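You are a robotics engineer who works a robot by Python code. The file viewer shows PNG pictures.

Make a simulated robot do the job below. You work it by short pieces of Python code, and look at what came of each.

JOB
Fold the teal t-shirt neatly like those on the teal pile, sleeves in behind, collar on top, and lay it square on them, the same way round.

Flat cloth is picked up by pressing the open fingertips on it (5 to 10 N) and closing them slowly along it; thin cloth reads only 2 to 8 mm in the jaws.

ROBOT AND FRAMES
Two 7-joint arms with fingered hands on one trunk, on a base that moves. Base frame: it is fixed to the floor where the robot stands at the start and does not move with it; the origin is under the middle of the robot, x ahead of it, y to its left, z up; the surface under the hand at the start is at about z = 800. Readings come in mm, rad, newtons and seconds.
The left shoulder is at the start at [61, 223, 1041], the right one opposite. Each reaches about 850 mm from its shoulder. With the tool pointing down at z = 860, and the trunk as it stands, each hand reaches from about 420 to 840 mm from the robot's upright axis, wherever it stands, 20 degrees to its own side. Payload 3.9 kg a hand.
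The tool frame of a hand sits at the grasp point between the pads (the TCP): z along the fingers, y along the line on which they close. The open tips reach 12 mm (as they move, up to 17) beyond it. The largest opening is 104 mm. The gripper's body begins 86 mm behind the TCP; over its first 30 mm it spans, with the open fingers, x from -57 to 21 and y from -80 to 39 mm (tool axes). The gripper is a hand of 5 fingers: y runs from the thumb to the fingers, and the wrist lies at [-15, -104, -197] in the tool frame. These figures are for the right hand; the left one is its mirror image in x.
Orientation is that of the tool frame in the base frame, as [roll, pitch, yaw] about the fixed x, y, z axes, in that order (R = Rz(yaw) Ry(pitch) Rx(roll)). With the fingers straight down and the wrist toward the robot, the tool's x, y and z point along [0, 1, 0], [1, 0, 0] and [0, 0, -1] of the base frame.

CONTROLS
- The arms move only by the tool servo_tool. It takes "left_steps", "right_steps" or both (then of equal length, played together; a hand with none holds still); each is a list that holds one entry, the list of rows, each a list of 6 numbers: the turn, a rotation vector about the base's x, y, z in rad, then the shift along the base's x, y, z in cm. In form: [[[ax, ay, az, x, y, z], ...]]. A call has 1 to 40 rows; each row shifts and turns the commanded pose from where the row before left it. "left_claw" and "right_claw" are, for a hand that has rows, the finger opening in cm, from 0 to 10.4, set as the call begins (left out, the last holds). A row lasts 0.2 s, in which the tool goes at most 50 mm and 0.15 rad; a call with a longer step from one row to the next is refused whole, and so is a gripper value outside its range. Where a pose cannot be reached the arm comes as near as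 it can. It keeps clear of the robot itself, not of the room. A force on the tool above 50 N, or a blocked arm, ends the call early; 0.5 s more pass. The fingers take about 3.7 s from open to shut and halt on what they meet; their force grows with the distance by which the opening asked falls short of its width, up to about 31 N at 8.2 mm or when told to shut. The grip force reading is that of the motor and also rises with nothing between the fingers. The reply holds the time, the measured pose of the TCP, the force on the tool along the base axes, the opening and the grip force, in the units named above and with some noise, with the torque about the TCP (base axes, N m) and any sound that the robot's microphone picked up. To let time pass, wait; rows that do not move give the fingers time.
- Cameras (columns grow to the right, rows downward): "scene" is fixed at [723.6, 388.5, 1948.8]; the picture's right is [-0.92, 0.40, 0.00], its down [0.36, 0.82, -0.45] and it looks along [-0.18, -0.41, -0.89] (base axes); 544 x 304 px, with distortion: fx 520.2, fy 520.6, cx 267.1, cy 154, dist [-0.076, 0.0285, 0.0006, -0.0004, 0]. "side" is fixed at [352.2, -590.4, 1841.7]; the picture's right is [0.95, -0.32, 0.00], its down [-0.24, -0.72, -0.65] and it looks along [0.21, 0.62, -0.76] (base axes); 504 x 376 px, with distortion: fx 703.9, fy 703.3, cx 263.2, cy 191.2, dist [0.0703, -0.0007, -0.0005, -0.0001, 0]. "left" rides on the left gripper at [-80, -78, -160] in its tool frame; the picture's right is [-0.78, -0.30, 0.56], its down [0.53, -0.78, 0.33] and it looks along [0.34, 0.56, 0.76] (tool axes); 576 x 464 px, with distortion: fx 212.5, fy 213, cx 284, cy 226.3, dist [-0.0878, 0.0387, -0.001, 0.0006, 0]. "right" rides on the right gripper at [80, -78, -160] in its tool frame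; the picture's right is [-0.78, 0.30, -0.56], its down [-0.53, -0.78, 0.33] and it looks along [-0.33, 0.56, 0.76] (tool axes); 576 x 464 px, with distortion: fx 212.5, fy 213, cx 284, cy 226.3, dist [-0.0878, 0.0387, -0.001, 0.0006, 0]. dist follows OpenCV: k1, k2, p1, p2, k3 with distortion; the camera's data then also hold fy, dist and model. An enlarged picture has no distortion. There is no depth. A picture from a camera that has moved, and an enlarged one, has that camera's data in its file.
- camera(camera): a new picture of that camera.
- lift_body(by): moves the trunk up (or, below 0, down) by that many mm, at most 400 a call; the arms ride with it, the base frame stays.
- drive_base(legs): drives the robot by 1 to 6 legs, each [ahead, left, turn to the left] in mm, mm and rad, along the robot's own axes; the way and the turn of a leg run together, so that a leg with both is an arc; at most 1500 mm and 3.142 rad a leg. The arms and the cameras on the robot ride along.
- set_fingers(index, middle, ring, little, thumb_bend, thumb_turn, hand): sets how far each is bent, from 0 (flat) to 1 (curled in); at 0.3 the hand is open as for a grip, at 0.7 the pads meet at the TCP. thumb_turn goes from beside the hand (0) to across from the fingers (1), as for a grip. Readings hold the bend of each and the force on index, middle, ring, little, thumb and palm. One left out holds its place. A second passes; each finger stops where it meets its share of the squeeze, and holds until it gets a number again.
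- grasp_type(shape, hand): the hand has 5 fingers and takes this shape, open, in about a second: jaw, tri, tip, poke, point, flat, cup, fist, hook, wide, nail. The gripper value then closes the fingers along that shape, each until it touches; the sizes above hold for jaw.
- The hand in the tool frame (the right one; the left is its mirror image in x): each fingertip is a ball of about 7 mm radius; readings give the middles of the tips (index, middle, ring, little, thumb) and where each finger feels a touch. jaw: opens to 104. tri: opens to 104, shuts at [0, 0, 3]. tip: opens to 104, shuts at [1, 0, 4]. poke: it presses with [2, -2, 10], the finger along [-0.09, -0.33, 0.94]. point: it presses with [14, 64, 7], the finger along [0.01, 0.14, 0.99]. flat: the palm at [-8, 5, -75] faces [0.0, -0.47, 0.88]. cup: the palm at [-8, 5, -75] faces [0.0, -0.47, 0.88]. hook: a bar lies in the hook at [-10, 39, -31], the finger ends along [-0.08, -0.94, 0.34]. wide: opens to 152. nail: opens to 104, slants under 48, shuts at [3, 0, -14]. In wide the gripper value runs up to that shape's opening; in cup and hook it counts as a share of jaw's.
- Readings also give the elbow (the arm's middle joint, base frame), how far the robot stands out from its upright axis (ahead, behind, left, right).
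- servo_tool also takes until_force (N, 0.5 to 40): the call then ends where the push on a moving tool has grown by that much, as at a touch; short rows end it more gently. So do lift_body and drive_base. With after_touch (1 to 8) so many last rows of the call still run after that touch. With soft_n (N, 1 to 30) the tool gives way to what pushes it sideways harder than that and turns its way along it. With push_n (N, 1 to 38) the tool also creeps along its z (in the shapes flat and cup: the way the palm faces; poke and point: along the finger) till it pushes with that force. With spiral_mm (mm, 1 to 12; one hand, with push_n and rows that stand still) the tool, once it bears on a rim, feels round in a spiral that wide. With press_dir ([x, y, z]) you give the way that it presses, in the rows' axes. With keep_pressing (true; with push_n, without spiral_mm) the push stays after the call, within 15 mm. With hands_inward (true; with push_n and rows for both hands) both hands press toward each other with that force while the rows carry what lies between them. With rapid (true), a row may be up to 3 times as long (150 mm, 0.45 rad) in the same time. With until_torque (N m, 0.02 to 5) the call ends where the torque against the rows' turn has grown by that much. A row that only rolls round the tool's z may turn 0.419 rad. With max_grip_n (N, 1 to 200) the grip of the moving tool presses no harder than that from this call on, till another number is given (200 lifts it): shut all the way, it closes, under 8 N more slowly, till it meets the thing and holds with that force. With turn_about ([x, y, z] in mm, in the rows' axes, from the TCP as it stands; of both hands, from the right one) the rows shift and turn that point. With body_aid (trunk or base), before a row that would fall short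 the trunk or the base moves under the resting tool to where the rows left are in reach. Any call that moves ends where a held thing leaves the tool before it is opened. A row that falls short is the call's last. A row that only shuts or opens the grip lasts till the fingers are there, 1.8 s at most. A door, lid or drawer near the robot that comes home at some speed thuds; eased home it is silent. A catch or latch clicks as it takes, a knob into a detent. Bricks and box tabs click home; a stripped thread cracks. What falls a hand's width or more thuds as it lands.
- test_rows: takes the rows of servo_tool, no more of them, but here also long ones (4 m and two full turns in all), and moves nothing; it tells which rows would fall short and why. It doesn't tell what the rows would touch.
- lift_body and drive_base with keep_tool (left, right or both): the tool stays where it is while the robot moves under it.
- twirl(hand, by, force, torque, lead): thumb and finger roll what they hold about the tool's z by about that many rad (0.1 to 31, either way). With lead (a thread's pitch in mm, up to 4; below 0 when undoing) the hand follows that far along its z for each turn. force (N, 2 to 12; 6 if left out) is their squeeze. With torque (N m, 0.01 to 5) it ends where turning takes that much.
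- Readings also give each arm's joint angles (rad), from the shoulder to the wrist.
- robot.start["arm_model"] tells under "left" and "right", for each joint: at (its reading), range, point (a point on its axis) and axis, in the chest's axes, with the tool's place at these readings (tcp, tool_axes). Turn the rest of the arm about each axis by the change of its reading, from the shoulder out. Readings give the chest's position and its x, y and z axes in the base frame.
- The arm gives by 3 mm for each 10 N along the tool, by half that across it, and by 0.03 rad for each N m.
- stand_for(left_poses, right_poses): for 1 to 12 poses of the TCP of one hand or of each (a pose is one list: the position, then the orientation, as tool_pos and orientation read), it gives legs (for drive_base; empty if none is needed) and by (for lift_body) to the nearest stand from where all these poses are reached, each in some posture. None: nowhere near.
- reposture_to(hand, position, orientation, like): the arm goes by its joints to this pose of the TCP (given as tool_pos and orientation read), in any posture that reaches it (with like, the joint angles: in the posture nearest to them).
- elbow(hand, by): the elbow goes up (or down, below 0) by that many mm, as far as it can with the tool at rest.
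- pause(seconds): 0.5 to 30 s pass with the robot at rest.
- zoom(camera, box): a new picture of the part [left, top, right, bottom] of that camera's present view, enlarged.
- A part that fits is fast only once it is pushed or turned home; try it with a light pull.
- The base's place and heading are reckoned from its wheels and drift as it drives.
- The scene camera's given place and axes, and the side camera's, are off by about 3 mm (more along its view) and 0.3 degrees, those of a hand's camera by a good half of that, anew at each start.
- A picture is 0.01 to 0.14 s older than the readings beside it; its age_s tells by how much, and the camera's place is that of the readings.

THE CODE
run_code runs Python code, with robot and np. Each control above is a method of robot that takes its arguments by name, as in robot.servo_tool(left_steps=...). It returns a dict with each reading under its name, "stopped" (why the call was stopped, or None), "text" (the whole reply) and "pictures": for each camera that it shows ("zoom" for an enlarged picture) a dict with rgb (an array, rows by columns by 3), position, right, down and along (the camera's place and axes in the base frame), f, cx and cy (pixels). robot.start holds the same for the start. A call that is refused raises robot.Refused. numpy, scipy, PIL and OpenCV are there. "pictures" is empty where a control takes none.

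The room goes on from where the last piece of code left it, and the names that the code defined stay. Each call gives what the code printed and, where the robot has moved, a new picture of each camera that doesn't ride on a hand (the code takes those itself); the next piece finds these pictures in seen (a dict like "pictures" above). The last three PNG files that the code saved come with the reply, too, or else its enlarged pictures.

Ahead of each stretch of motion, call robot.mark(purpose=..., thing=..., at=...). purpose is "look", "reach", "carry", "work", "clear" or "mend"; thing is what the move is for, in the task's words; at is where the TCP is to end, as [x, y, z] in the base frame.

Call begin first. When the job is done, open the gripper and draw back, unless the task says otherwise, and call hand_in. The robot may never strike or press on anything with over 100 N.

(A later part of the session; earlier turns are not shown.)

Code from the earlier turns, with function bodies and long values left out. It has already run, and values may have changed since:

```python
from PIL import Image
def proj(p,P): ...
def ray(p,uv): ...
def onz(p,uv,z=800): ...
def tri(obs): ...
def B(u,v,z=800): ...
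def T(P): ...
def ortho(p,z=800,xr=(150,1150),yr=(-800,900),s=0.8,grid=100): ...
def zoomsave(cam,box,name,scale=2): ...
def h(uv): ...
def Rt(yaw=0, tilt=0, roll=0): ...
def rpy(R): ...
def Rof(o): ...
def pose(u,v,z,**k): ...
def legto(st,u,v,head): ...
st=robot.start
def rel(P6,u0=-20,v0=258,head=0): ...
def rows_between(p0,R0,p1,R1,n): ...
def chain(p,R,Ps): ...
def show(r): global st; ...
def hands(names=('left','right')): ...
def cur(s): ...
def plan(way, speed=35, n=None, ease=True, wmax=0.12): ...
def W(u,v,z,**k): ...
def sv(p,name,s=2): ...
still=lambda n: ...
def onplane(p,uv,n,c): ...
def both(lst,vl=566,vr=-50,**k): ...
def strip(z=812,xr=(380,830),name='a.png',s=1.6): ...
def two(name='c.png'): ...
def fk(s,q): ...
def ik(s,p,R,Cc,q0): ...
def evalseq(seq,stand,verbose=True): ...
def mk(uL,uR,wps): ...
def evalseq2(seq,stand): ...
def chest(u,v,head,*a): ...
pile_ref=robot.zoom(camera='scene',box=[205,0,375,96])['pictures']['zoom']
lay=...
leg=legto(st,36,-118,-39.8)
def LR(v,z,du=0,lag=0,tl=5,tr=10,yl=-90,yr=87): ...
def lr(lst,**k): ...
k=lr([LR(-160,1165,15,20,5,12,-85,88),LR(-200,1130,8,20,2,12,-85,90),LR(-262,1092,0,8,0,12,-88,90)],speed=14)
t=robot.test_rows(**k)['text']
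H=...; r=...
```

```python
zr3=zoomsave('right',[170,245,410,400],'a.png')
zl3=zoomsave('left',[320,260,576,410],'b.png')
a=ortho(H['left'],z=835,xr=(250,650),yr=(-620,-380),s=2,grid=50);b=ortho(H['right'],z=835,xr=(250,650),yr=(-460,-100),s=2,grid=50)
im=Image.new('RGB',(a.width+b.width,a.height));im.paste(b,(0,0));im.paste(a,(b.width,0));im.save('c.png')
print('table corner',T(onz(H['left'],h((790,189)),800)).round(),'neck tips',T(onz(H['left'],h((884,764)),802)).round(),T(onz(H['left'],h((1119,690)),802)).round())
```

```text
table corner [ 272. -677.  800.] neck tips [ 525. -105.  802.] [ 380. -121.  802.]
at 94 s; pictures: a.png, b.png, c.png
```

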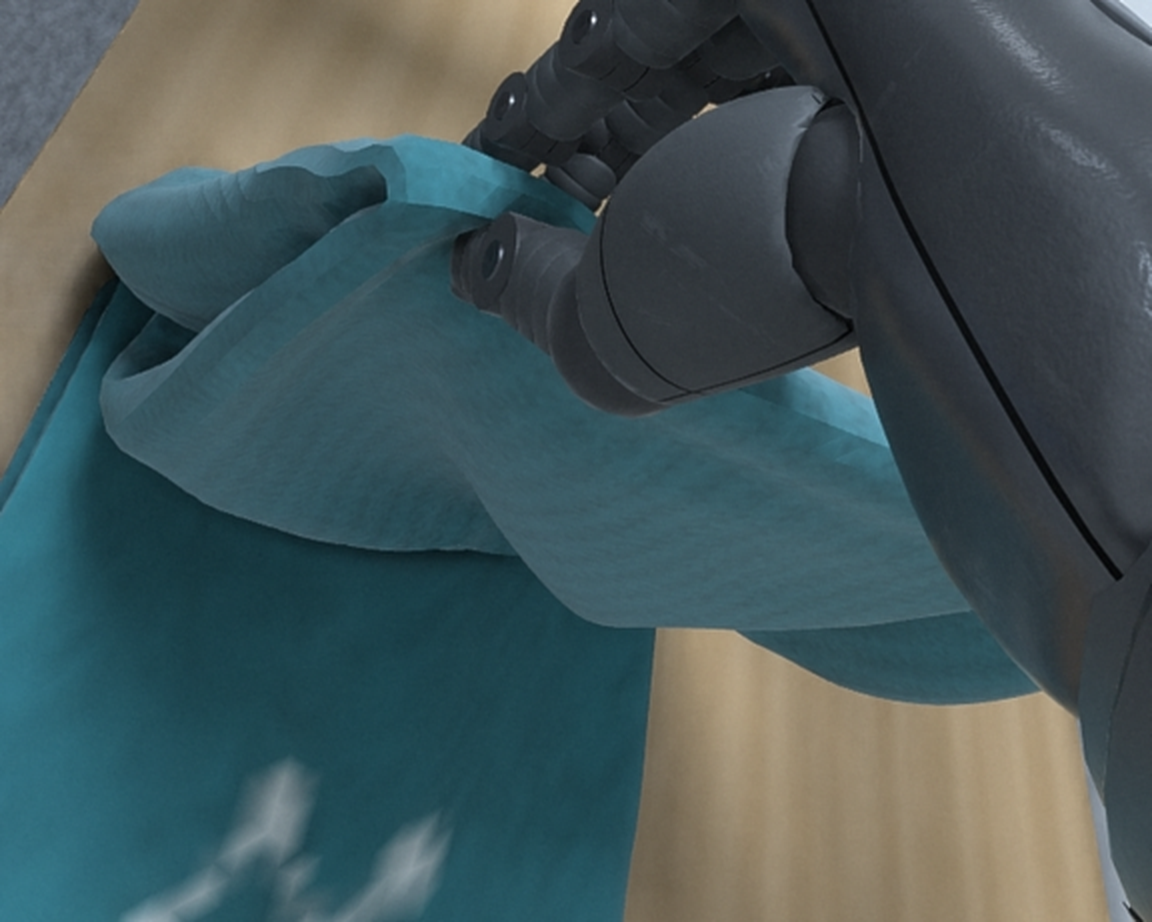

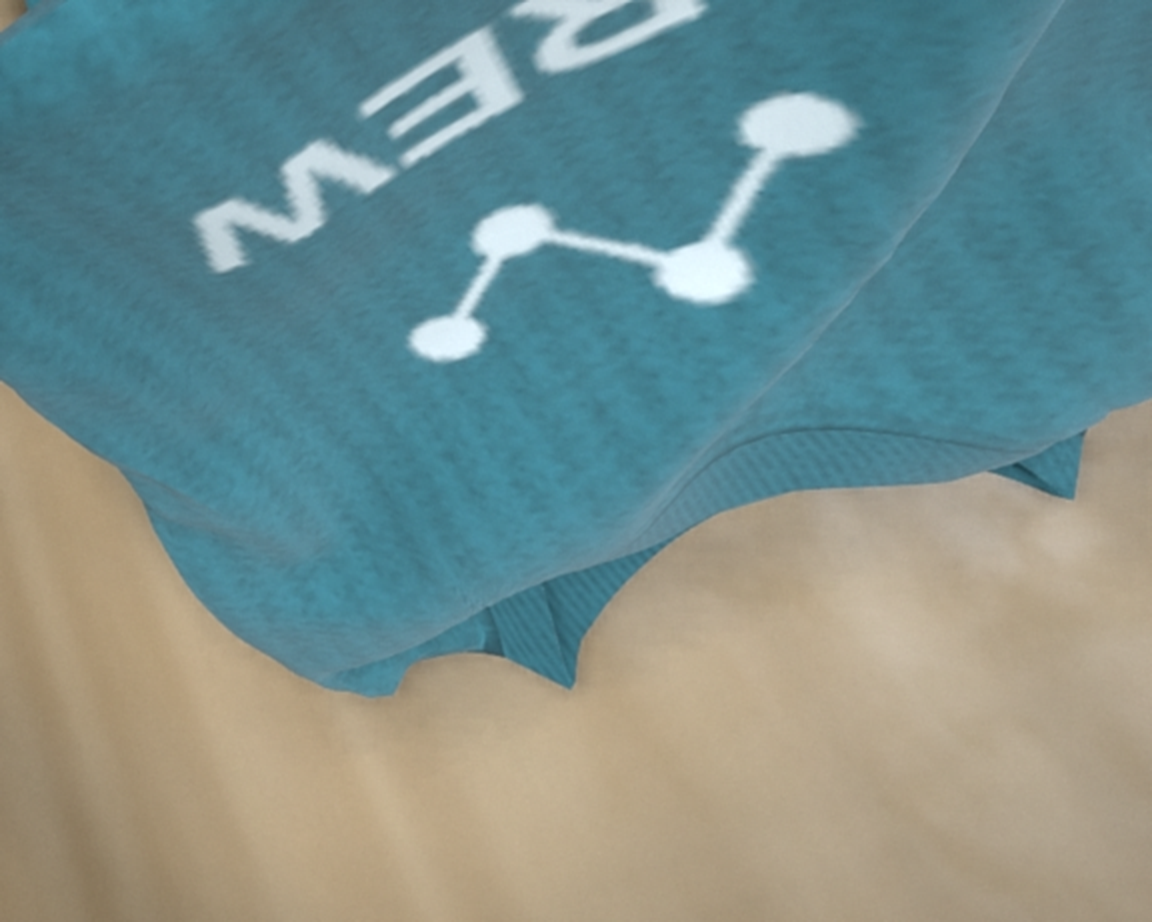

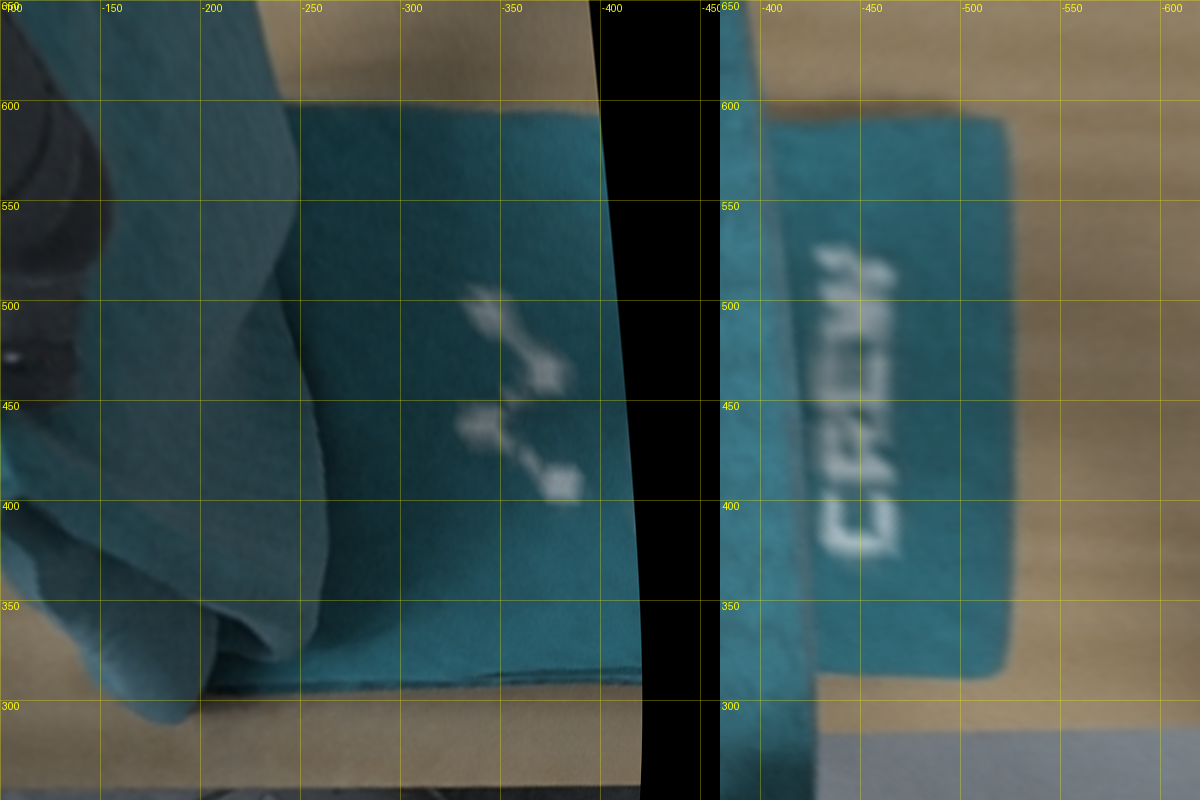

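```python
k=lr([LR(-345,1065,0,0,0,10,-90,90),LR(-418,1020,0,0,0,8,-90,90)],speed=14)
t=robot.test_rows(**k)['text'];print(len(k['left_steps'][0]),t[:200])
if t.startswith('every row'):
    r=robot.servo_tool(**k);show(r);print([l for l in r['text'].split('\n') if 'reach' in l],r['left_joint angles'],r['right_joint angles'])
    H=hands();sv(H['left'],'a.png');sv(H['right'],'b.png');zsc=zoomsave('scene',[205,0,375,96],'c.png')
```

```text
15 every row is in reach
left fingertips at the last pose, as now bent (base frame): [[356.0, -608.0, 1016.0], [371.0, -615.0, 1015.0], [389.0, -619.0, 1020.0], [402.0, -627.0, 1032.0], [369.0, -595.0, 1
t 97.5 stopped None base [-1.4, -110.8, -1.097] T [  41. -103.] -40.6
left [ 566.7 -426.1 1020.2] y [-0. -1.  0.] z [-0.01 -0.   -1.  ] F [-0.2  0.5  0. ] gap 0.0 grip 30.8 ff [0.0, 0.0, 0.0, 0.0, 0.0, 0.0] elbow [ 511.  -49. 1104.]
right [ 332.8 -412.  1019.8] y [0.   0.99 0.14] z [ 0.    0.14 -0.99] F [-0.   0.1 -0.5] gap 0.0 grip 31.1 ff [0.0, 0.0, 0.0, 0.0, 0.0, 0.0] elbow [  55. -584. 1125.]
[] [1.382, 0.436, -0.944, 1.269, 1.3, -1.351, -0.175] [1.47, 0.473, -1.21, 1.442, 2.154, -1.613, -1.232]
at 98 s; pictures: scene, side, a.png, b.png, c.png
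```

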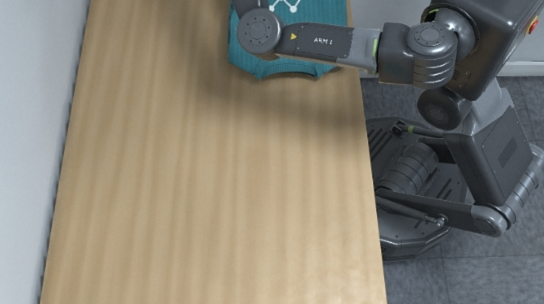

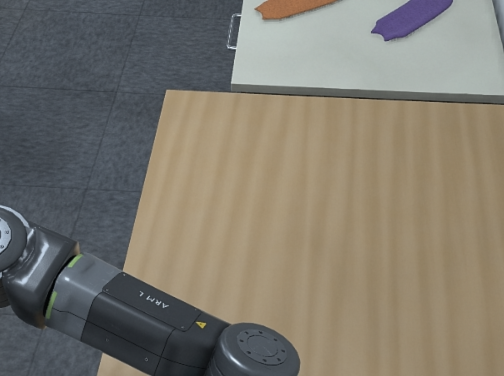

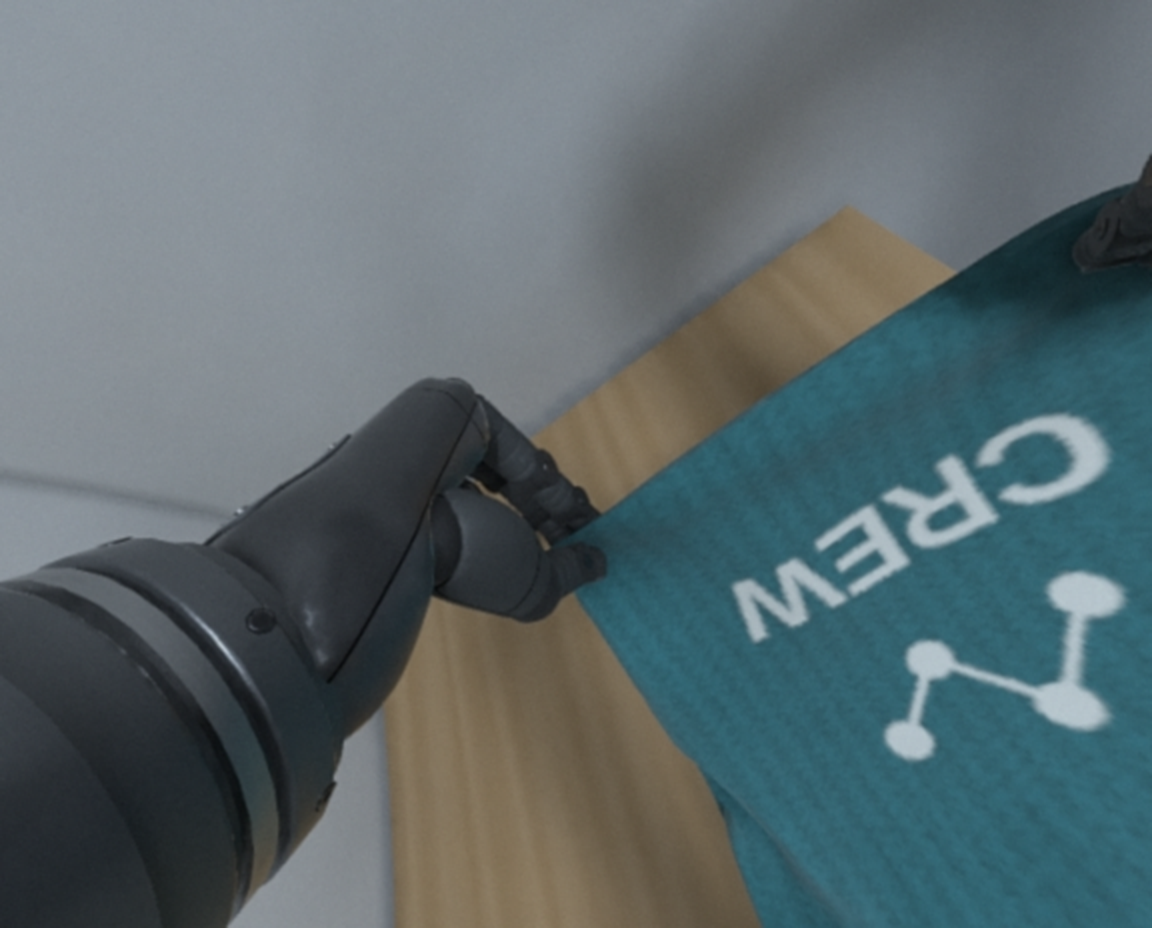

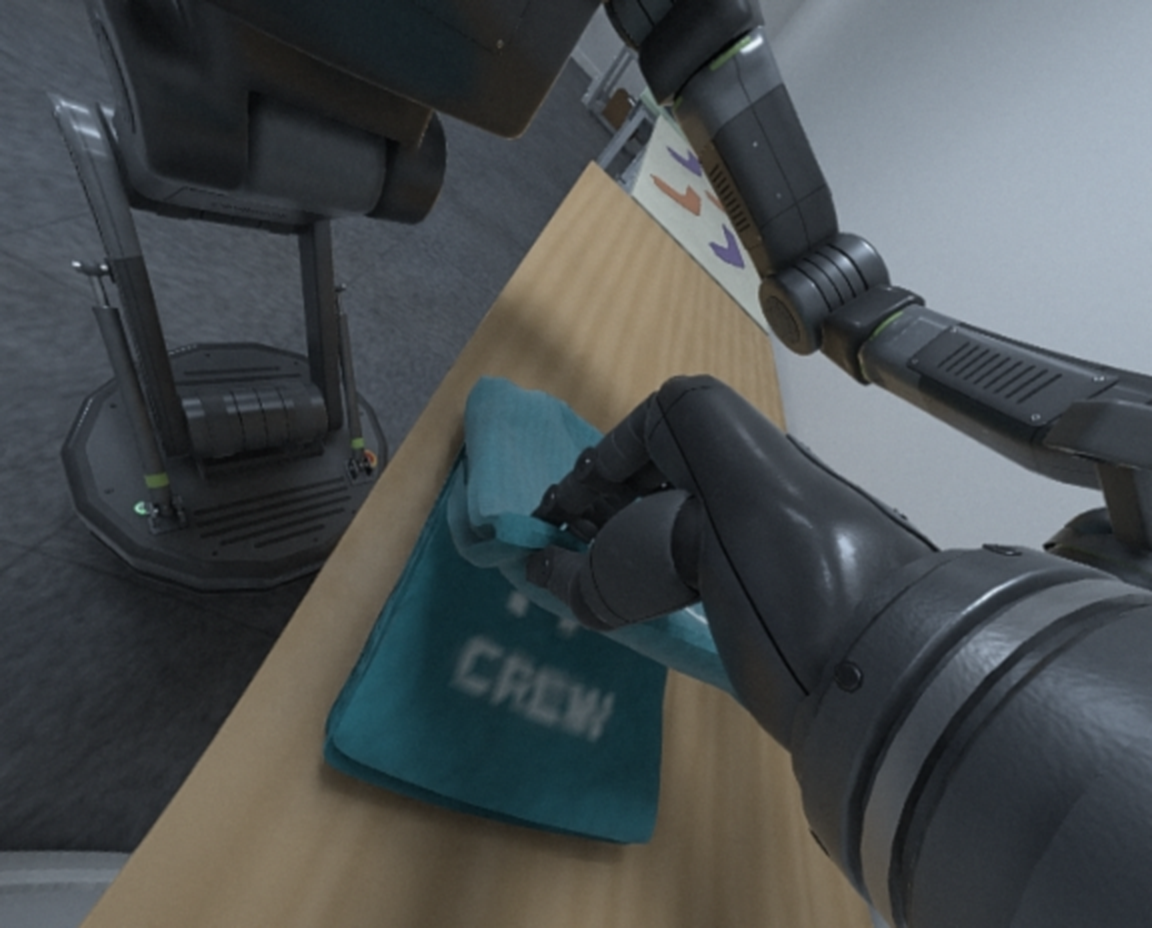

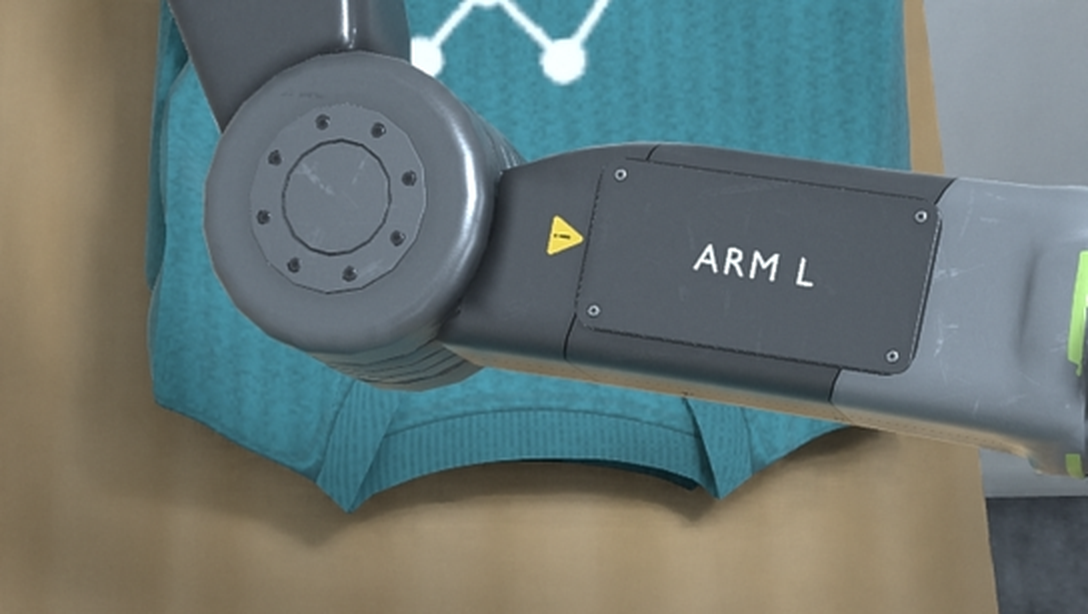

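```python
a=ortho(zsc,z=860,xr=(250,650),yr=(-400,-100),s=2,grid=50);b=ortho(pile_ref,z=843,xr=(250,650),yr=(-400,-100),s=2,grid=50)
im=Image.new('RGB',(a.width*2,a.height));im.paste(a,(0,0));im.paste(b,(a.width,0));im.save('a.png')
ortho(H['right'],z=843,xr=(250,650),yr=(-620,-100),s=2,grid=50).save('b.png')
HR2=H['right']
zr4=zoomsave('right',[150,170,390,440],'c.png')
```

```text
at 98 s; pictures: a.png, b.png, c.png
```

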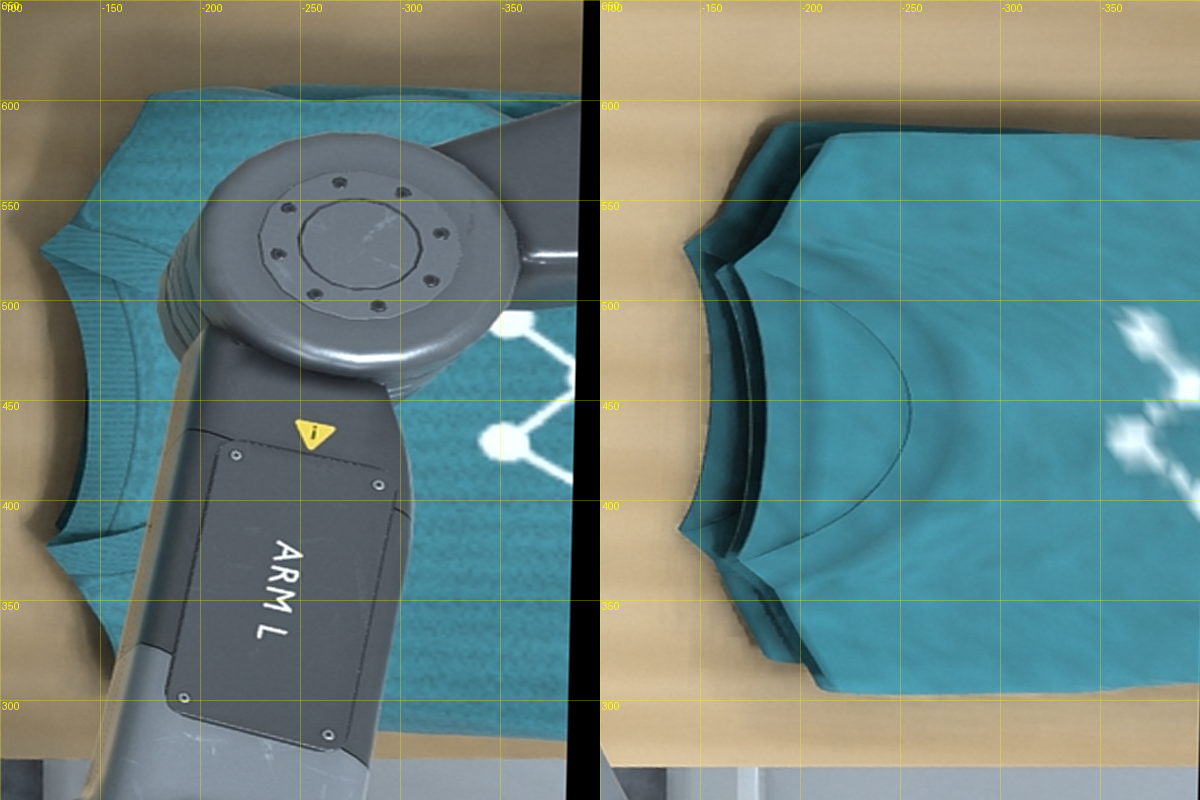

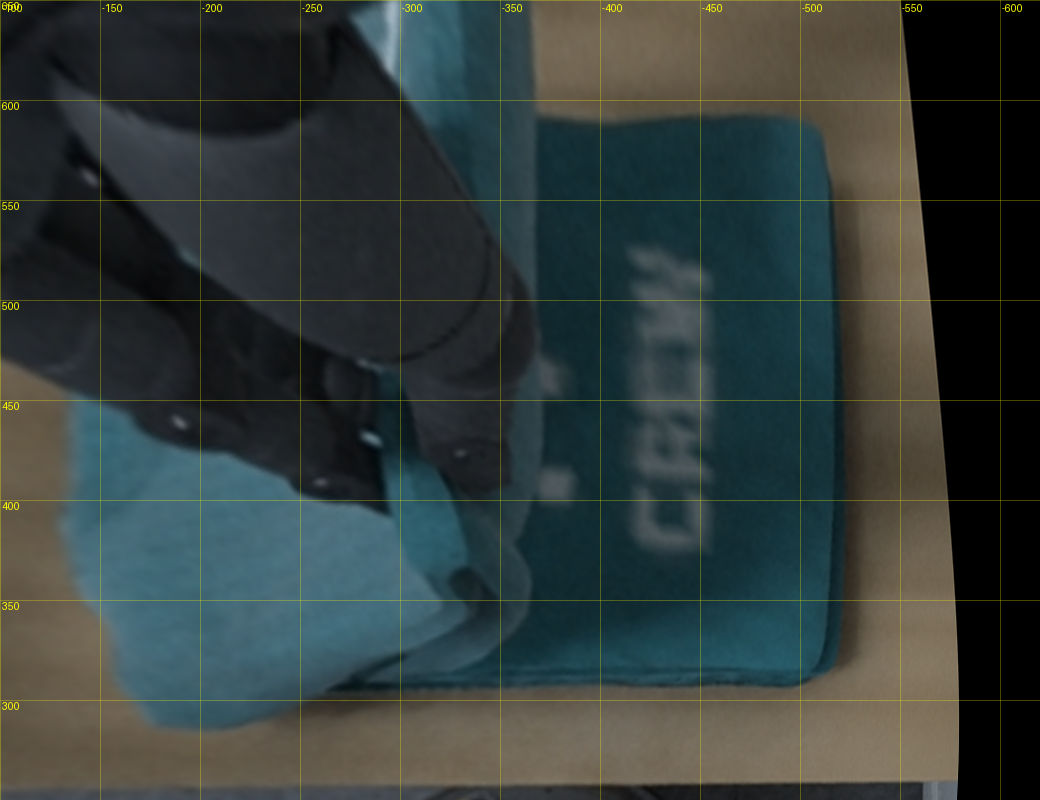

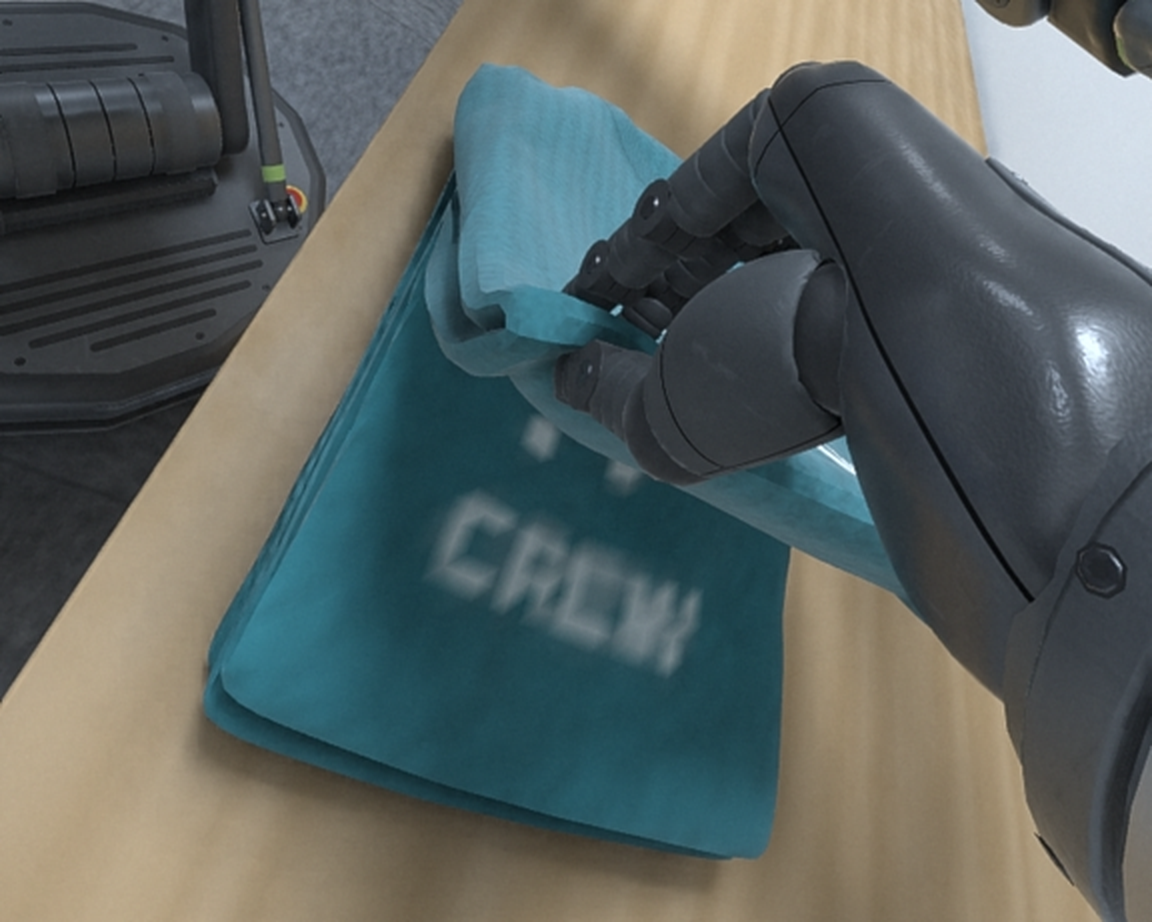

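```python
k=lr([LR(-470,965,0,0,0,7,-90,90),LR(-500,915,0,0,-1,6,-90,90),LR(-511,884,0,0,-2,5,-90,90)],speed=12)
t=robot.test_rows(**k)['text'];print(len(k['left_steps'][0]),t[:200])
if t.startswith('every row'):
    r=robot.servo_tool(**k);show(r);print([l for l in r['text'].split('\n') if 'reach' in l],r['left_joint angles'],r['right_joint angles'])
    H=hands();two('a.png');zsc=zoomsave('scene',[205,0,375,96],'b.png')
    a=ortho(zsc,z=860,xr=(250,650),yr=(-400,-100),s=2,grid=50);b=ortho(pile_ref,z=843,xr=(250,650),yr=(-400,-100),s=2,grid=50)
    im=Image.new('RGB',(a.width*2,a.height));im.paste(a,(0,0));im.paste(b,(a.width,0));im.save('c.png')
```

```text
16 every row is in reach
left fingertips at the last pose, as now bent (base frame): [[321.0, -693.0, 880.0], [337.0, -700.0, 879.0], [354.0, -704.0, 884.0], [367.0, -712.0, 896.0], [334.0, -680.0, 881.0
t 101.2 stopped None base [-1.4, -110.8, -1.097] T [  41. -103.] -40.6
left [ 566.7 -519.   885.2] y [-0.   -1.   -0.04] z [ 0.01  0.04 -1.  ] F [-0.2  0.5  3. ] gap 0.0 grip 30.5 ff [0.0, 0.0, 0.0, 0.0, 0.0, 0.1] elbow [ 452. -145. 1075.]
right [ 332.5 -503.9  884.6] y [-0.    1.    0.09] z [-0.    0.09 -1.  ] F [ 0.4 -0.1  2.5] gap 0.0 grip 31.0 ff [0.1, 0.0, 0.0, 0.0, 0.0, 0.0] elbow [  47. -578. 1080.]
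[] [1.316, 0.089, -1.005, 0.689, 1.204, -1.089, -0.435] [1.323, 0.48, -1.307, 1.133, 2.014, -1.628, -1.635]
at 101 s; pictures: scene, side, a.png, b.png, c.png
```

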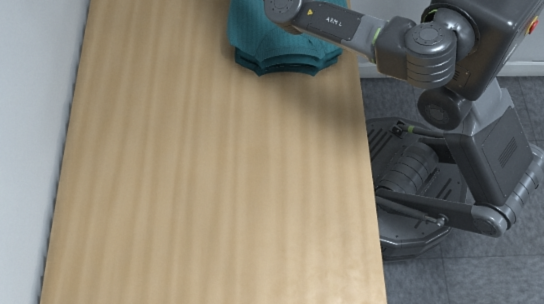

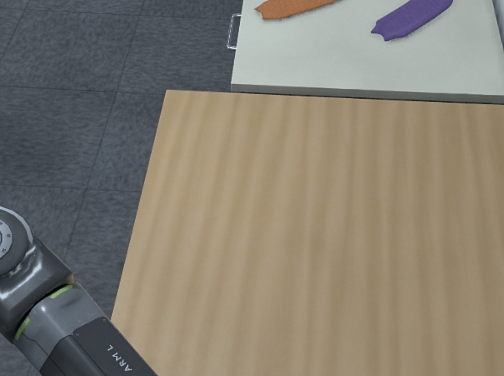

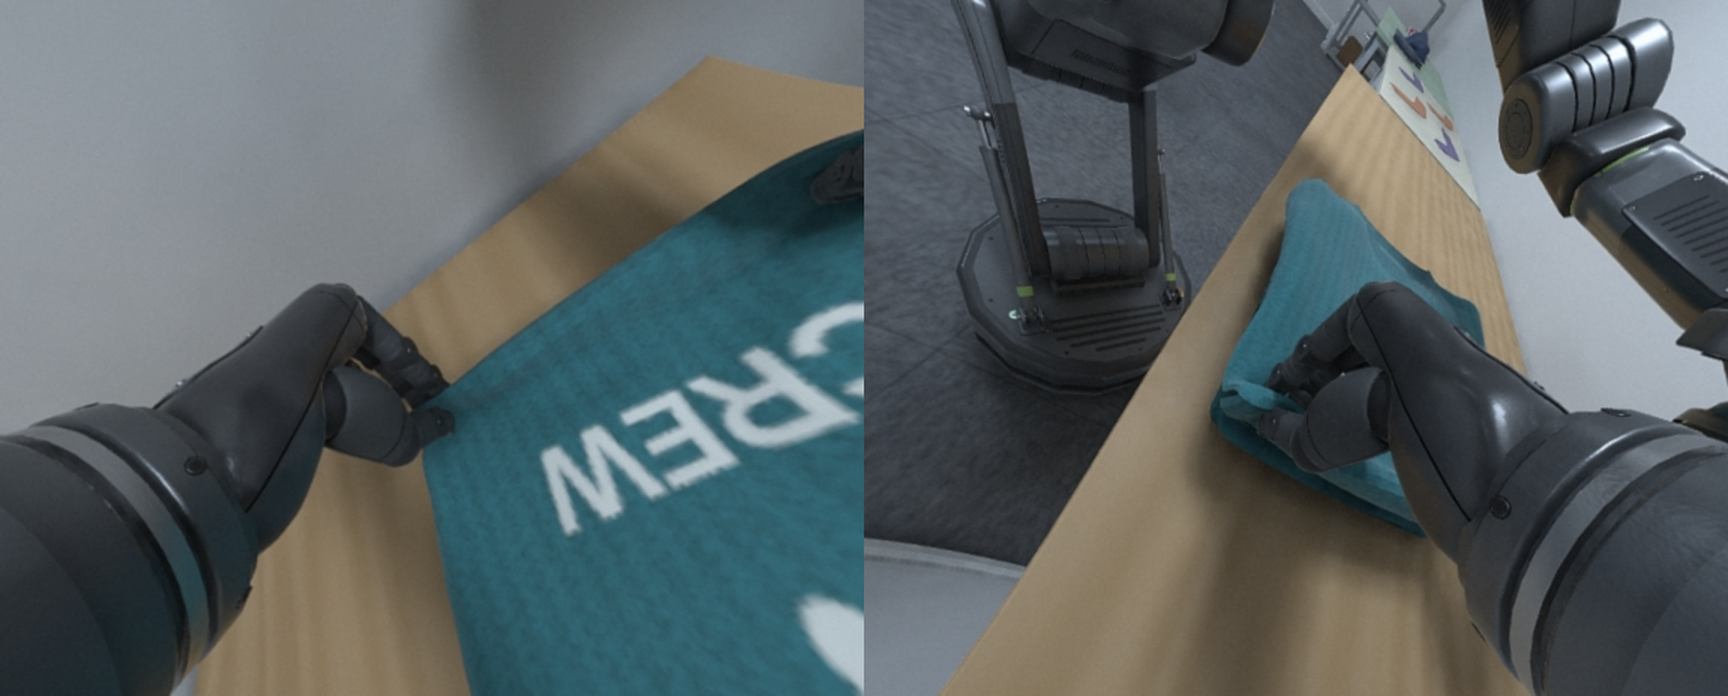

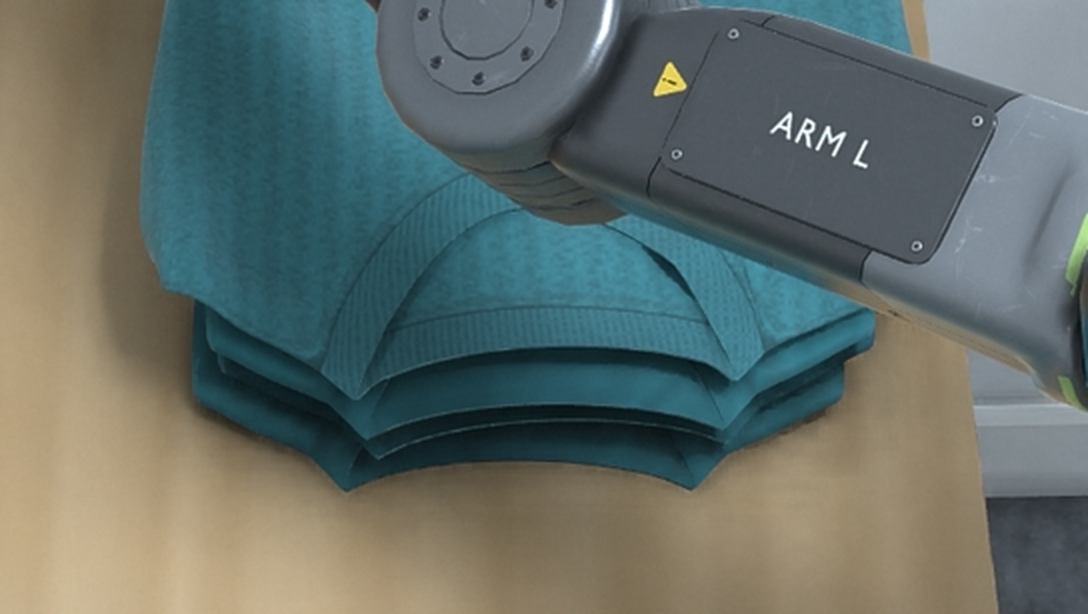

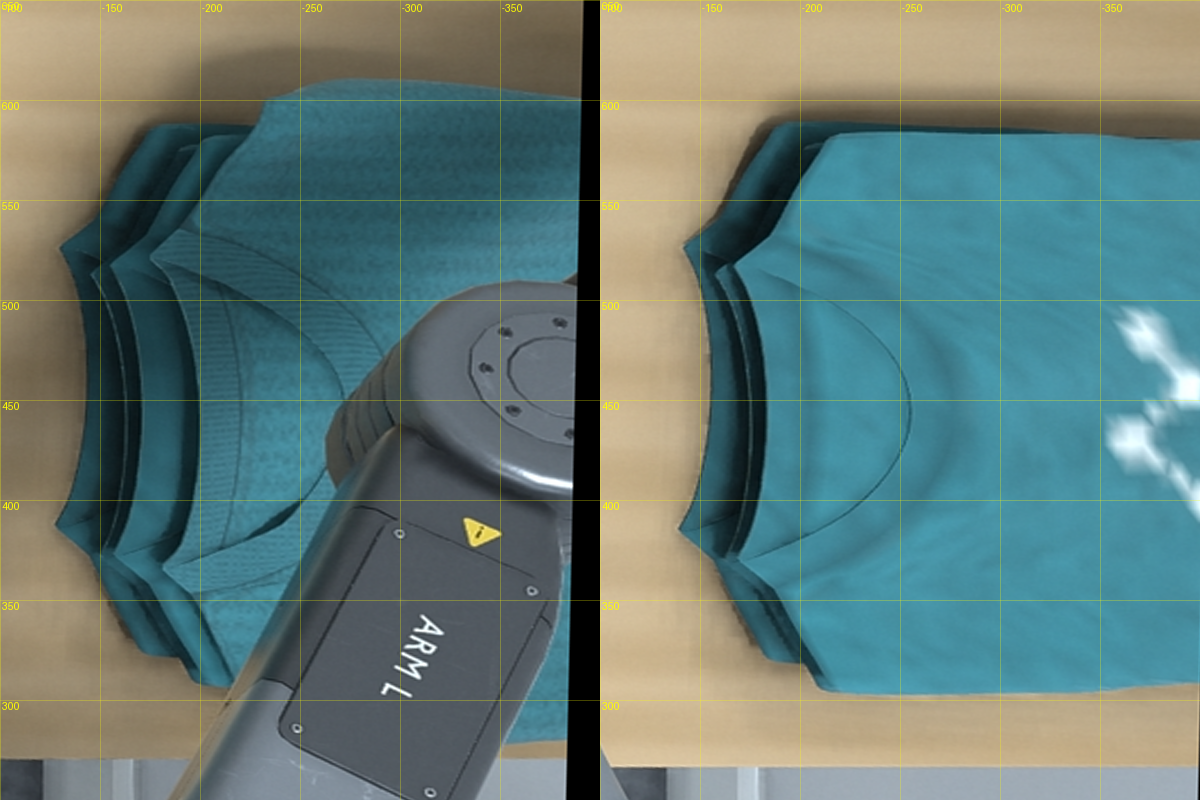

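```python
zr5=zoomsave('right',[200,100,420,380],'a.png')
zs5=zoomsave('scene',[215,0,295,80],'b.png')
a=ortho(H['right'],z=868,xr=(230,650),yr=(-620,-100),s=1.4,grid=50);b=ortho(H['left'],z=872,xr=(230,650),yr=(-620,-100),s=1.4,grid=50)
im=Image.new('RGB',(a.width*2,a.height));im.paste(a,(0,0));im.paste(b,(a.width,0));im.save('c.png')
```

```text
at 101 s; pictures: a.png, b.png, c.png
```

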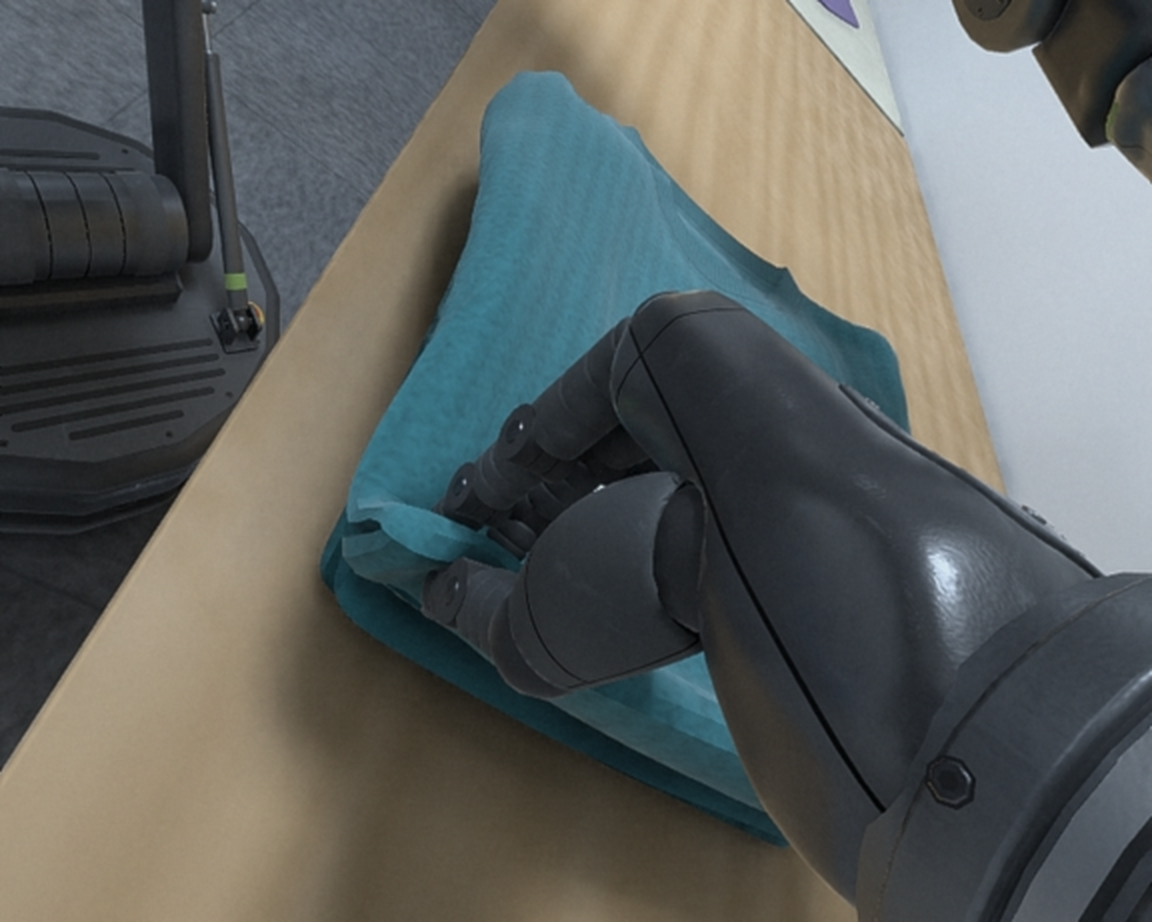

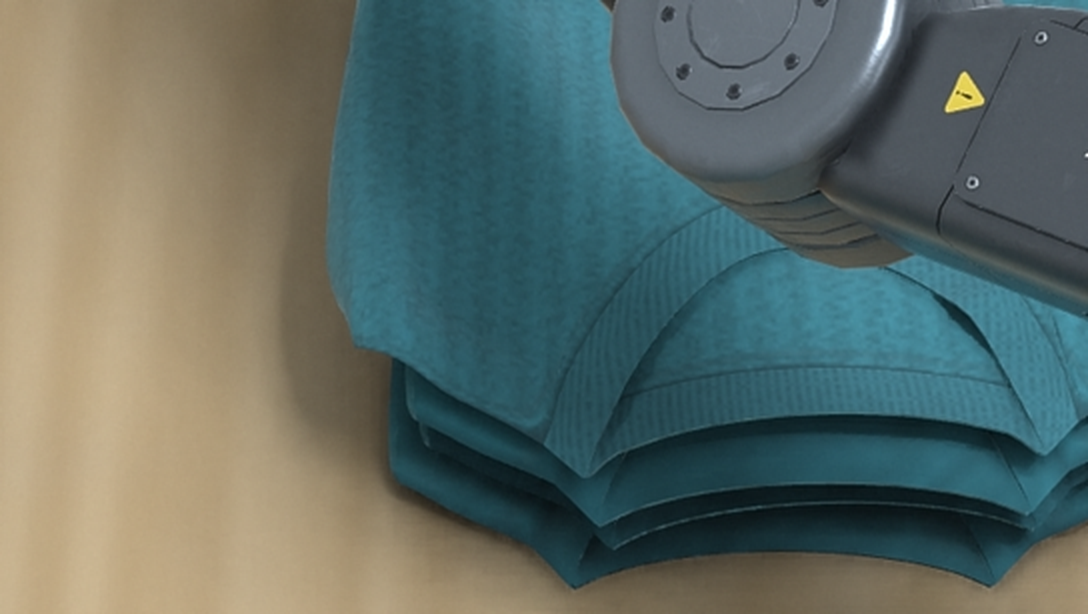

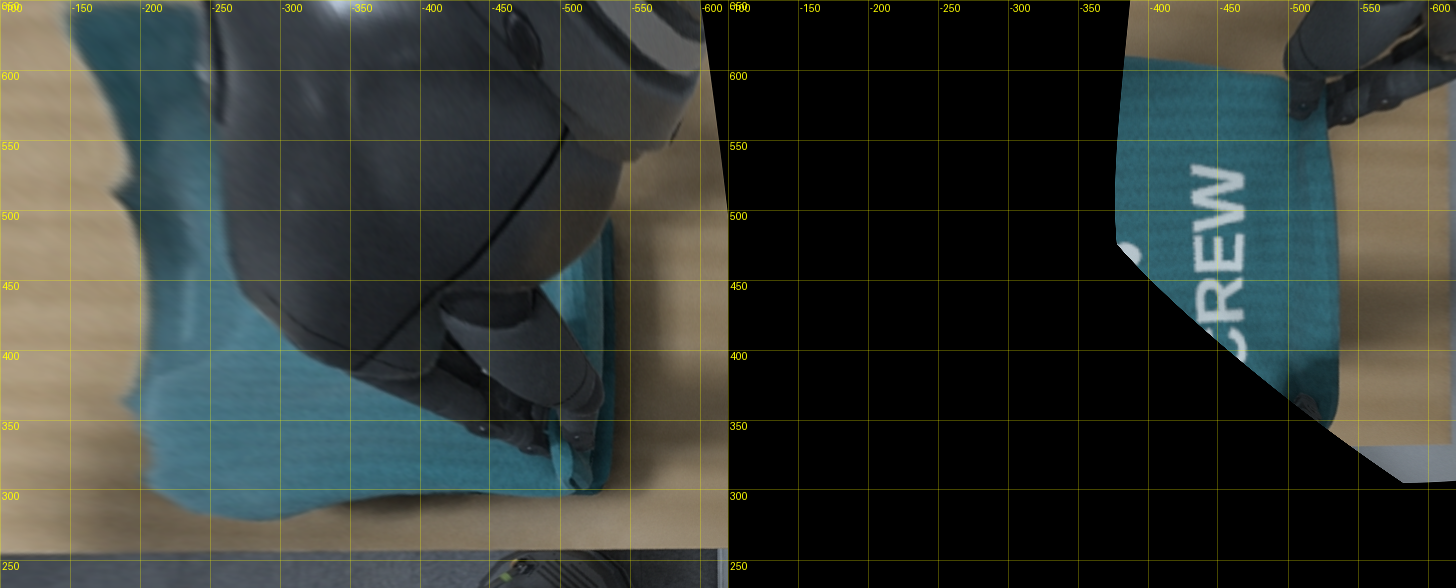

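```python
robot.mark(purpose='clear',thing='teal t-shirt, fold on the pile',at=[float(a) for a in B(567,-510,950)])
k=plan({'left':[W(567,-519,905,yaw=-90,tilt=0),W(570,-505,950,yaw=-90,tilt=0)],'right':[W(333,-504,905,yaw=90,tilt=3),W(330,-490,950,yaw=86,tilt=0)]},speed=14)
up=[0,0,0,0,0,0.25]
for s in k: k[s][0]=[up,up,[0.]*6,[0.]*6]+k[s][0]
r=robot.servo_tool(**k,left_claw=3.5,right_claw=3.5);show(r)
H1=hands()
robot.mark(purpose='reach',thing='teal t-shirt, puffed side folds',at=[float(a) for a in B(630,-200,980)])
k=plan({'left':[W(590,-400,985,yaw=-90),W(620,-170,985,yaw=-90)],'right':[W(310,-420,985,yaw=60),W(285,-300,985,yaw=15)]},speed=28)
t=robot.test_rows(**k)['text'];print(len(k['left_steps'][0]),t[:200])
if t.startswith('every row'):
    r=robot.servo_tool(**k);show(r)
H=hands();sv(H['left'],'a.png');sv(H['right'],'b.png');zsc=zoomsave('scene',[205,0,375,96],'c.png')
```

```text
t 104.6 stopped None base [-1.4, -110.8, -1.097] T [  41. -103.] -40.6
left [ 570.1 -504.   954. ] y [-0. -1. -0.] z [-0.  0. -1.] F [-0.3  0.1  0. ] gap 34.3 grip 0.0 ff [0.1, 0.0, 0.1, 0.0, 0.0, 0.1] elbow [ 475. -121. 1096.]
right [ 330.3 -489.9  954.5] y [0.07 1.   0.  ] z [ 0.  0. -1.] F [-0.2  0.1 -0.1] gap 36.6 grip 0.0 ff [0.0, 0.1, 0.0, 0.0, 0.0, 0.0] elbow [  35. -591. 1115.]
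15 every row is in reach
left fingertips at the last pose, as now bent (base frame): [[494.0, -413.0, 981.0], [510.0, -419.0, 981.0], [525.0, -425.0, 985.0], [539.0, -433.0, 997.0], [519.0, -368.0, 982.0
t 108.8 stopped None base [-1.4, -110.8, -1.097] T [  41. -103.] -40.6
left [ 620.  -169.7  985.2] y [ 0.01 -1.    0.  ] z [-0. -0. -1.] F [0.1 0.2 0.2] gap 34.3 grip 0.0 ff [0.0, 0.1, 0.1, 0.1, 0.0, 0.0] elbow [ 493.  187. 1091.]
right [ 285.  -300.1  984.4] y [ 0.96  0.26 -0.01] z [-0.01 -0.   -1.  ] F [-0.2  0.  -0.1] gap 36.6 grip 0.2 ff [0.0, 0.1, 0.0, 0.0, 0.0, 0.1] elbow [  29. -597. 1148.]
at 109 s; pictures: scene, side, a.png, b.png, c.png
```

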